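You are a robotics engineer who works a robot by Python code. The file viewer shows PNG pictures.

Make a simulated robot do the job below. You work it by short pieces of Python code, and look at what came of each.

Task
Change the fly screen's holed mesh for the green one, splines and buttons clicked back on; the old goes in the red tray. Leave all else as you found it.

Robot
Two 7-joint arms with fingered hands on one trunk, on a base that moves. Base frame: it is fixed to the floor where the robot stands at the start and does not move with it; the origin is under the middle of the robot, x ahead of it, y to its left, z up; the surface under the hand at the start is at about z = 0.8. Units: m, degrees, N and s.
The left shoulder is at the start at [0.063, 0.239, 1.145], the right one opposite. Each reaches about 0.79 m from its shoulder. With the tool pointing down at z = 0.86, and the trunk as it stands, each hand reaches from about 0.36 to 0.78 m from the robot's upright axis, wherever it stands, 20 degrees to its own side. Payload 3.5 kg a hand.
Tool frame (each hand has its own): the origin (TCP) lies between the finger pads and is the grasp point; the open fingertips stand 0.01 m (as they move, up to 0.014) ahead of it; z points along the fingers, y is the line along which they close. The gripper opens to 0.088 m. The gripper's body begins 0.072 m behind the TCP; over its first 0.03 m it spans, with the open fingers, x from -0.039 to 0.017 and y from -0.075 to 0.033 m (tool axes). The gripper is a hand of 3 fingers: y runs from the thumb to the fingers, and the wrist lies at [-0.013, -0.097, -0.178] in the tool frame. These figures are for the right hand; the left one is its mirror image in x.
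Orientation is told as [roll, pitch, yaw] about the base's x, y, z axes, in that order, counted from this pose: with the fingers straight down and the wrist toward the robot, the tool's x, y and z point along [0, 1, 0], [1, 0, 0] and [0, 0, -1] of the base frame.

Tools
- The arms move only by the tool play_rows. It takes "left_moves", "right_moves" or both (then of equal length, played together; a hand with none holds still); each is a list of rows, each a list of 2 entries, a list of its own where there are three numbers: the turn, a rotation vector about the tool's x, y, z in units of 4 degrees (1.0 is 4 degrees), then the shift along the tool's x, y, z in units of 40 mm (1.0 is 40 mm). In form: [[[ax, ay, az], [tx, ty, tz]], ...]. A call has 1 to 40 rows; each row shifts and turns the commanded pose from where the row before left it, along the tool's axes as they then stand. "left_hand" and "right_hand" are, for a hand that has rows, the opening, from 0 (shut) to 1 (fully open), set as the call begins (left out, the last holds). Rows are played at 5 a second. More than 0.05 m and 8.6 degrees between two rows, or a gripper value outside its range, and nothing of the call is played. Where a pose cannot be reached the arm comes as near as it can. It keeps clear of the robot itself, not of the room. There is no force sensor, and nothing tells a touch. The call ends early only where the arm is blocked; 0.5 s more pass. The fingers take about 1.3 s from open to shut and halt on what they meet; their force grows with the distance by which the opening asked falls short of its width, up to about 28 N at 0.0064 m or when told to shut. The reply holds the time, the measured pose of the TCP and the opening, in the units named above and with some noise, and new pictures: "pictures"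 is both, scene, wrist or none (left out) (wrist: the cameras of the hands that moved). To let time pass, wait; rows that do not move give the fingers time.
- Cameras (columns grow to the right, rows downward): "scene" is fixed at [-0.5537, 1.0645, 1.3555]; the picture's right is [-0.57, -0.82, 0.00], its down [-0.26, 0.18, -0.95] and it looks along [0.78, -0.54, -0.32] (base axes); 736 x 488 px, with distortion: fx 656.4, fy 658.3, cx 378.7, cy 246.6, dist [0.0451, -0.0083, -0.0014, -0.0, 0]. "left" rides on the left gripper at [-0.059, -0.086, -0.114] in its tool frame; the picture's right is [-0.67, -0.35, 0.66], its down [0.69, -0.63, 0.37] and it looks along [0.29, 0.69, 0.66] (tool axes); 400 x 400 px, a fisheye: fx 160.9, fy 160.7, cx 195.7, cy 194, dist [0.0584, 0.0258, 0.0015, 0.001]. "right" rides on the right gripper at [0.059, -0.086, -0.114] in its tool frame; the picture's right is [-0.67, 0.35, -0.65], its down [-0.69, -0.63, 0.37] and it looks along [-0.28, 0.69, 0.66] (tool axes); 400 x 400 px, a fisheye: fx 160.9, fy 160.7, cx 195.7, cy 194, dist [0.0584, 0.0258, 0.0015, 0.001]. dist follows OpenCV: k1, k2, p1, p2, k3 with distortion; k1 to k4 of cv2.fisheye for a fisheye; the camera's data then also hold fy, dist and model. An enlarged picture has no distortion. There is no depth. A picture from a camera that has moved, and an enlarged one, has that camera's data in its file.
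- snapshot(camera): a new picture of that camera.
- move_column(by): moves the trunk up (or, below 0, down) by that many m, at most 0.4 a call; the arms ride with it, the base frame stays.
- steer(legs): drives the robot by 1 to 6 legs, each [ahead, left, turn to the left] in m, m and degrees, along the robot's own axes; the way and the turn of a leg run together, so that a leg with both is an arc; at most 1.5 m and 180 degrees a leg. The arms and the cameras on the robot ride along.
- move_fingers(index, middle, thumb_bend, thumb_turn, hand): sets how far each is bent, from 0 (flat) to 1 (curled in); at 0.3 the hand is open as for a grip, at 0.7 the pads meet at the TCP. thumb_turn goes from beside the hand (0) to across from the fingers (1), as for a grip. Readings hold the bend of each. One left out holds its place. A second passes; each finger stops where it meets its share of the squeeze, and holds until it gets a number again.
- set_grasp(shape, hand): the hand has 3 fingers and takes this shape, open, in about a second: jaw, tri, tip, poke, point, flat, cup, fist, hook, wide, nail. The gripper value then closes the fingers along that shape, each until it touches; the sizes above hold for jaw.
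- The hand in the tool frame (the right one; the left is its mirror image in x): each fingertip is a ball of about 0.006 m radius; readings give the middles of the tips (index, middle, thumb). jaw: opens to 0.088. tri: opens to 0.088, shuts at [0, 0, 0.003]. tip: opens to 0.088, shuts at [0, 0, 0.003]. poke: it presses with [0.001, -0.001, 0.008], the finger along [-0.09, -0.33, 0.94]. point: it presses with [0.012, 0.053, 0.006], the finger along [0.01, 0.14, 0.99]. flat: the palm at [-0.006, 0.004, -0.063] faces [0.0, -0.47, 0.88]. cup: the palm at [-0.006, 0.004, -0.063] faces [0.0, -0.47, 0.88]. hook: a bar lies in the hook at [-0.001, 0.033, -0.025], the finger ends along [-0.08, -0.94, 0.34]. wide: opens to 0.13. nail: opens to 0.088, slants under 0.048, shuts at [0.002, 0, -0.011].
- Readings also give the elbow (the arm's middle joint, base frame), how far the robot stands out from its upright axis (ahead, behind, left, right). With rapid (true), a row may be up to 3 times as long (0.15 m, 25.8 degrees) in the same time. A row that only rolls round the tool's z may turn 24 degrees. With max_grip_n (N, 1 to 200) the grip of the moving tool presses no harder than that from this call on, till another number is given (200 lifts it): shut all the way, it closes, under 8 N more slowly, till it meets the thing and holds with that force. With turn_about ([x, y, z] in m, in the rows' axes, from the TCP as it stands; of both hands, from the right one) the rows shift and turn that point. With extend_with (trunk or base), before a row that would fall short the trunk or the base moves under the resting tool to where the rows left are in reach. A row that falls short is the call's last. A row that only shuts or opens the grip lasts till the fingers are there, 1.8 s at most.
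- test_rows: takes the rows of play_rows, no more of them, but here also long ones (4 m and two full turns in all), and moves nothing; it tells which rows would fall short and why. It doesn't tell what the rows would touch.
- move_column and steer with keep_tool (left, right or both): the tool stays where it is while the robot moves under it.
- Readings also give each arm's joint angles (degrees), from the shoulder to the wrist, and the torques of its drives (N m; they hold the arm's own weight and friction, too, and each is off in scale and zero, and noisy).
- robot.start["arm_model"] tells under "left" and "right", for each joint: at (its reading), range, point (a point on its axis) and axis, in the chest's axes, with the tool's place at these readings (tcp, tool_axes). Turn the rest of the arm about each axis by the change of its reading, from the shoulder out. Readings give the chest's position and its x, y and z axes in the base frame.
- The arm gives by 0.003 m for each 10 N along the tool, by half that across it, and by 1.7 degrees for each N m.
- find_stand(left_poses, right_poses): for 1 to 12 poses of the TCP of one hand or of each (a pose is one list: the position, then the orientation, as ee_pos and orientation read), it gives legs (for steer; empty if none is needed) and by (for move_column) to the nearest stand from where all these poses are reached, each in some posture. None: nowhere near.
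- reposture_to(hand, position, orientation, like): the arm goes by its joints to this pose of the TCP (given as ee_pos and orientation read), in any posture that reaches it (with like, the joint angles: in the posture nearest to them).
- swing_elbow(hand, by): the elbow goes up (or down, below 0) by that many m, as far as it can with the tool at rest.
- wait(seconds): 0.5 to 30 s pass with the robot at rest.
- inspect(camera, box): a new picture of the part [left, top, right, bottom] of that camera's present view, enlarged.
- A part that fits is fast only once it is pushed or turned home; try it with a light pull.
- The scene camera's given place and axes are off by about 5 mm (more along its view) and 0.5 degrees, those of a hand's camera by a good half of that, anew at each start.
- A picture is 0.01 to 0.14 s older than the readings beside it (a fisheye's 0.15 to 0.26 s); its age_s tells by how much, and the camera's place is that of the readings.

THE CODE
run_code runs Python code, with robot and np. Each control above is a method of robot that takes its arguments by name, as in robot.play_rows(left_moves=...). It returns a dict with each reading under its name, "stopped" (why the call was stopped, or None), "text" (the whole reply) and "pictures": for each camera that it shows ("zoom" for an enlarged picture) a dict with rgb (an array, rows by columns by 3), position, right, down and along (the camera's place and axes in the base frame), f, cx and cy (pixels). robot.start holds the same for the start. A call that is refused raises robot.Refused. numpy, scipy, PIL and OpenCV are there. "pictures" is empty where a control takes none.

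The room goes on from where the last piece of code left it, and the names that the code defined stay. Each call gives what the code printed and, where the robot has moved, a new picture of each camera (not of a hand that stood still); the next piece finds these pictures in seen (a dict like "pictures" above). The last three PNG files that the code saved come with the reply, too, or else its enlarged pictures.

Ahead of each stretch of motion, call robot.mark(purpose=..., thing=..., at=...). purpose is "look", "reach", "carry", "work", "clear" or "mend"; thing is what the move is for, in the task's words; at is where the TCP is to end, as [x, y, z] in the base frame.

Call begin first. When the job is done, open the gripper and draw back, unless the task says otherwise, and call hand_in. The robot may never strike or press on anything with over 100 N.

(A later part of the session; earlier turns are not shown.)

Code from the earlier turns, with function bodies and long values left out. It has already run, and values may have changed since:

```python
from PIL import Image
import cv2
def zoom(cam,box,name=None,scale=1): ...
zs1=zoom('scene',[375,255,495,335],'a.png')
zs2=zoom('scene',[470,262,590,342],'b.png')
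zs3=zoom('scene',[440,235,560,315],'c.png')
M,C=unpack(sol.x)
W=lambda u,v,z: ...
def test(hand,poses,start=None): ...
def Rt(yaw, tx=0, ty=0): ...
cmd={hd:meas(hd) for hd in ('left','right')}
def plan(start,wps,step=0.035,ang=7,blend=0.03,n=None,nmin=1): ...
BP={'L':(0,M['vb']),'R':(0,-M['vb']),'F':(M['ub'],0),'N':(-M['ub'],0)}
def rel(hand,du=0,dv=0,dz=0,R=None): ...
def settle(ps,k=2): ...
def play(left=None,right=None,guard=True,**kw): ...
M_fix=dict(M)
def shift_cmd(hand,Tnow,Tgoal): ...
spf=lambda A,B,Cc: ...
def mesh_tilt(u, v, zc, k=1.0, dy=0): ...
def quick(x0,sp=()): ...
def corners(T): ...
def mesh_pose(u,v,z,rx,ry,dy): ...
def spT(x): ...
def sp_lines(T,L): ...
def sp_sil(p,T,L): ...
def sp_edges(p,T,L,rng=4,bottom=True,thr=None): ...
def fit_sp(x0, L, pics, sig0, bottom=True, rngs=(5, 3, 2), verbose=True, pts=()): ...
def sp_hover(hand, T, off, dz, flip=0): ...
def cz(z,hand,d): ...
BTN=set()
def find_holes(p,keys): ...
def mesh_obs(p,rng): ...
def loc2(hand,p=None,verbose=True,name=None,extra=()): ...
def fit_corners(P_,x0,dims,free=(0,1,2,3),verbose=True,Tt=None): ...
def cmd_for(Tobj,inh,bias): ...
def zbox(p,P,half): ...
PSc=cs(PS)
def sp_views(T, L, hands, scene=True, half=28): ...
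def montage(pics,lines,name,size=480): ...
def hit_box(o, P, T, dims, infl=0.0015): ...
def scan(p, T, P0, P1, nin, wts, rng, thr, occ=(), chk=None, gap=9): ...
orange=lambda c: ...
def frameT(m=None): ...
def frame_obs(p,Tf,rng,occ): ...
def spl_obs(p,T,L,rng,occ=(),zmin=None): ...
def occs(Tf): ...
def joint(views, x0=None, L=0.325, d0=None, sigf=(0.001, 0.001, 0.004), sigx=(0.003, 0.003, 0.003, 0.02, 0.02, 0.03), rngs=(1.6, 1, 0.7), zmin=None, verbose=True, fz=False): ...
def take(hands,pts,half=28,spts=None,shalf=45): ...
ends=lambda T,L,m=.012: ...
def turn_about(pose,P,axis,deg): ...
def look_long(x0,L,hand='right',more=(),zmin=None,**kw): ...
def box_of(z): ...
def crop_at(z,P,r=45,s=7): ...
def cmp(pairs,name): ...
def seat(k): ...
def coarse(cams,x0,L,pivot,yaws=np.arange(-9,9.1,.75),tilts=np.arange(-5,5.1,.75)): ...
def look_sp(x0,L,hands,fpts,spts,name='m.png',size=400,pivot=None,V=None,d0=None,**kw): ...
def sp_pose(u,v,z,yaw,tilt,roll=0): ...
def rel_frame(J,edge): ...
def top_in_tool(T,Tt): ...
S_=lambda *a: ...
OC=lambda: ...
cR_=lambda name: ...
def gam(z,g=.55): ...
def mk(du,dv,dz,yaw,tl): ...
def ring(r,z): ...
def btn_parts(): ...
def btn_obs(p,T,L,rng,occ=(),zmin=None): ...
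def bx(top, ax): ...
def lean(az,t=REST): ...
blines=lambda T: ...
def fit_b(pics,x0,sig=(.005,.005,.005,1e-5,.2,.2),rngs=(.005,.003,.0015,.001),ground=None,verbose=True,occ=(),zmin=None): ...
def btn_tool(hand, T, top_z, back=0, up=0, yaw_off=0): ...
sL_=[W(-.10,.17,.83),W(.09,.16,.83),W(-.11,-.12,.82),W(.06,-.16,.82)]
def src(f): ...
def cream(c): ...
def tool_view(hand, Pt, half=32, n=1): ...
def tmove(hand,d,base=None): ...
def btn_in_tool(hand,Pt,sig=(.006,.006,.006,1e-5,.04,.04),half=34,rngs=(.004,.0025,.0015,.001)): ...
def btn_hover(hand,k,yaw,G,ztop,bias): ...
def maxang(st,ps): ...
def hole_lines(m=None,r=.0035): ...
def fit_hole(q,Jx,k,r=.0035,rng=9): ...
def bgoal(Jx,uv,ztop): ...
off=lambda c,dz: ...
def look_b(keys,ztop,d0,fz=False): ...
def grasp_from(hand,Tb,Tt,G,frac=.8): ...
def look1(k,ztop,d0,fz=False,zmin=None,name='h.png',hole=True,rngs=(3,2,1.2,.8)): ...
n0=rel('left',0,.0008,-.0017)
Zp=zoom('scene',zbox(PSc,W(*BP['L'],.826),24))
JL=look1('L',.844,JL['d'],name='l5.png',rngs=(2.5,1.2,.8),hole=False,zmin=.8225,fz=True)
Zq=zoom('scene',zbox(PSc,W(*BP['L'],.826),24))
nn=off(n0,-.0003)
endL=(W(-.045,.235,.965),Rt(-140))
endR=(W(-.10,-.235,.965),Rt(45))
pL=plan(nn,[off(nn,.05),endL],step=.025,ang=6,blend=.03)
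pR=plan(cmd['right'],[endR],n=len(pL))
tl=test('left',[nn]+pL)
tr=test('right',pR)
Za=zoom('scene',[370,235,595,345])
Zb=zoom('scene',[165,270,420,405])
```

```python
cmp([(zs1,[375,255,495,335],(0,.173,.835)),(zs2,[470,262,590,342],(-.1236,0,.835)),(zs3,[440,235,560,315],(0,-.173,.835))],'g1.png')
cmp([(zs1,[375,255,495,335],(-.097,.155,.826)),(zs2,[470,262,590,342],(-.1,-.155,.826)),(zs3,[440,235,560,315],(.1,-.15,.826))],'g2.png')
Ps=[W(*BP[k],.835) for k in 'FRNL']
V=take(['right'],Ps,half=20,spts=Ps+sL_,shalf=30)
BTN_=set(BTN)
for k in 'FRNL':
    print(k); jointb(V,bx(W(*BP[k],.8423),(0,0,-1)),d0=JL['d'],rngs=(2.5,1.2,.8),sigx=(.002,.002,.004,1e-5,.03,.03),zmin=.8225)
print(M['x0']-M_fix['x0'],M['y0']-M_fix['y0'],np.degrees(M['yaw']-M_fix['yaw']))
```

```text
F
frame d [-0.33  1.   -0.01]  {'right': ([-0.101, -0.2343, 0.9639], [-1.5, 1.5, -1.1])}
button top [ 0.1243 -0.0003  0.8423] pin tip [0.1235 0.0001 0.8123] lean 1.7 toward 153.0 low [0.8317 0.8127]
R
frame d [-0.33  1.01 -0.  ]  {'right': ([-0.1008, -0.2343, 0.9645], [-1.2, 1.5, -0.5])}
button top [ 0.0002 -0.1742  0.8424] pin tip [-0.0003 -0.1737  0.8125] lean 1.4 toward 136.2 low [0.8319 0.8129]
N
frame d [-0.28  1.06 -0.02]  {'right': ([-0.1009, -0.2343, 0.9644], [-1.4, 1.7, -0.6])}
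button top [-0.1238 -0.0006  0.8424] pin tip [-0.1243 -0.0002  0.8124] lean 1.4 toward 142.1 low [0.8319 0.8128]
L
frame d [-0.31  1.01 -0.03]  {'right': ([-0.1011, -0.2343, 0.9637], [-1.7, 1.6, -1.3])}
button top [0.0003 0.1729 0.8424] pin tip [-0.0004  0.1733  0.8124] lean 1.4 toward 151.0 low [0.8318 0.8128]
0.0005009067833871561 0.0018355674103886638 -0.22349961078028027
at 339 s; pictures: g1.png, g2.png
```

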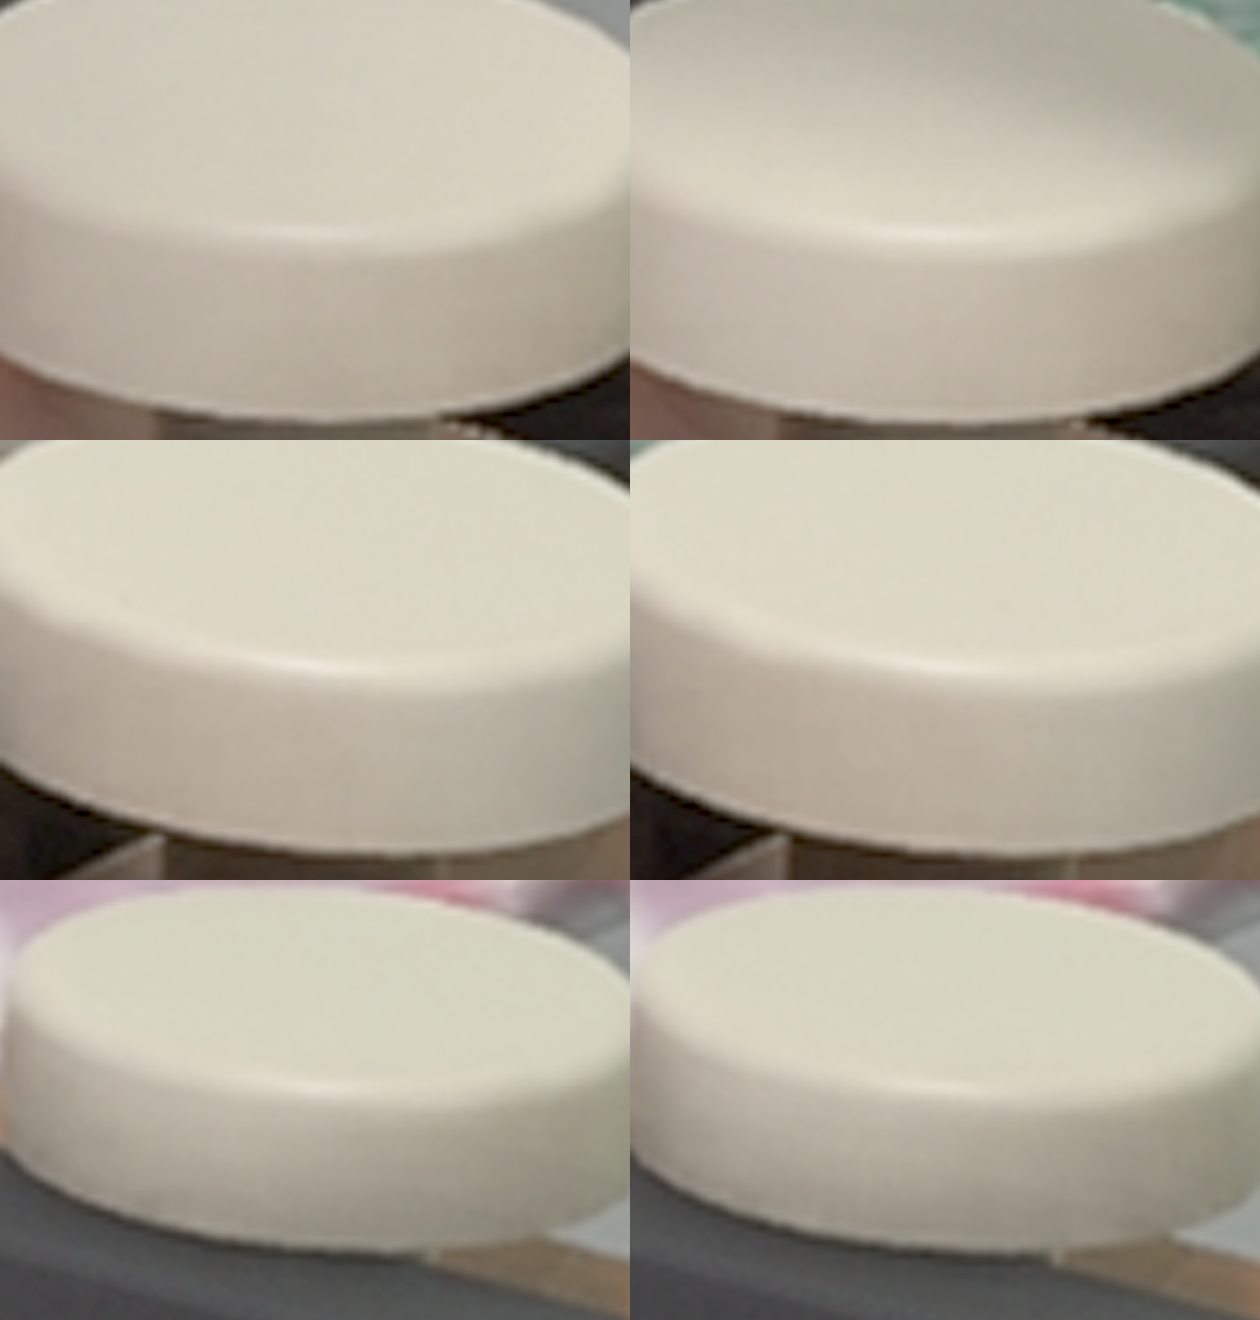

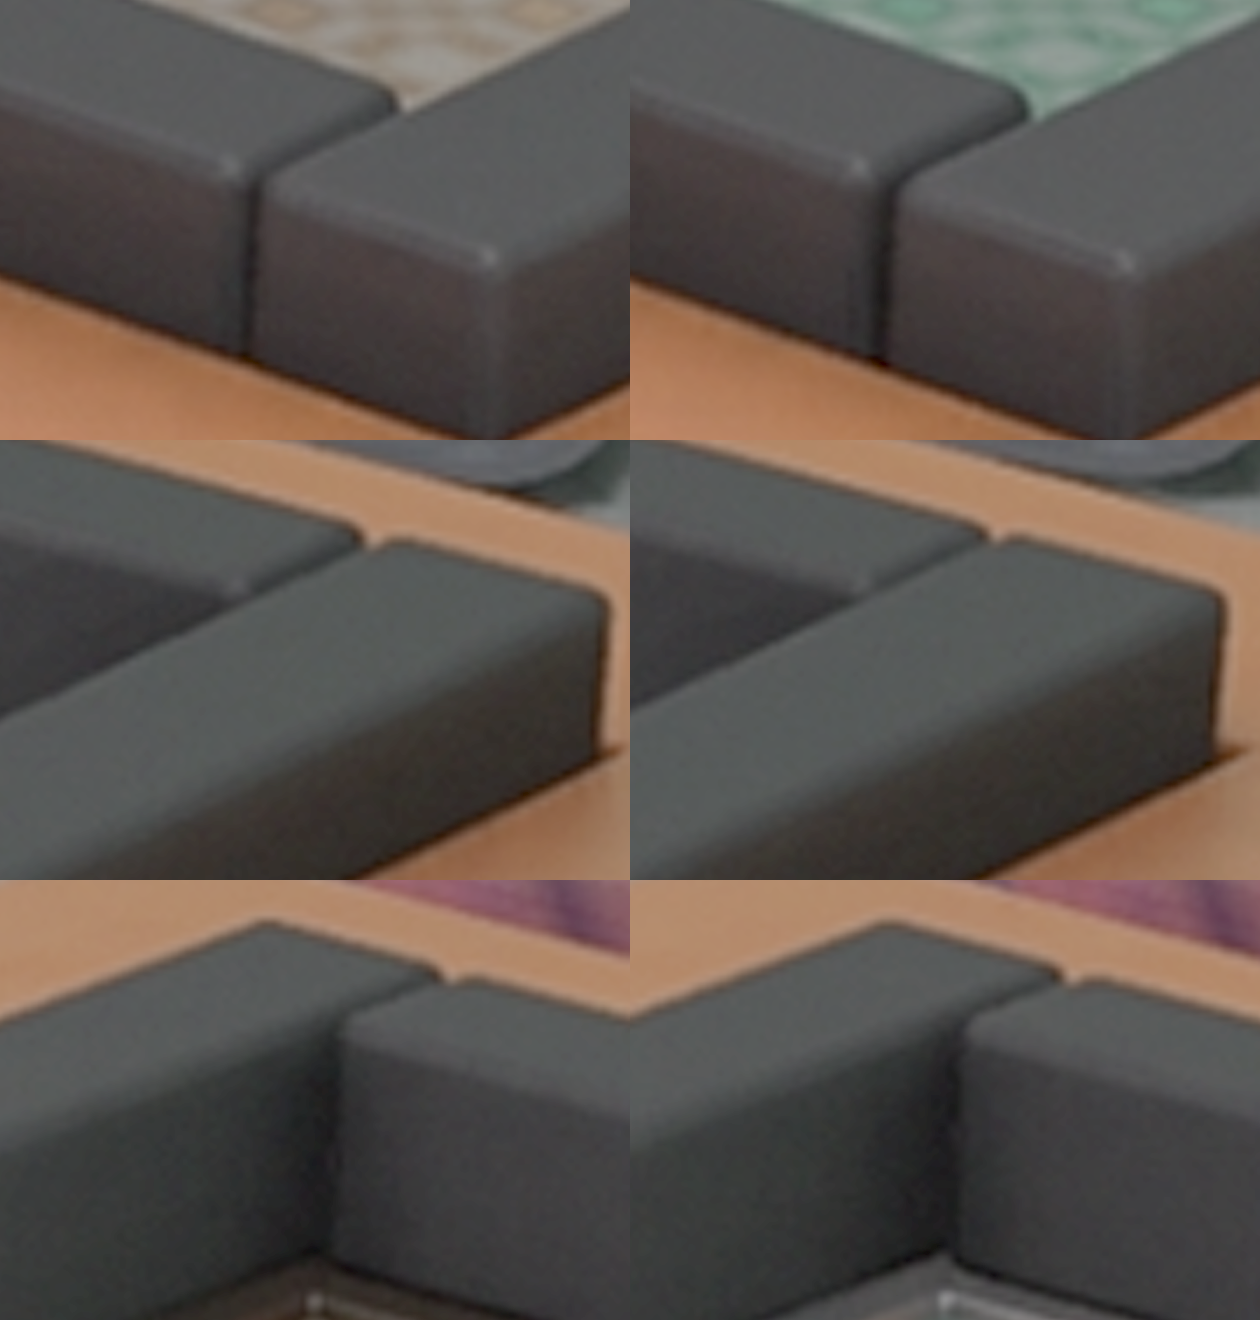

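Request:
hand_in()

```text
Handed in.
```

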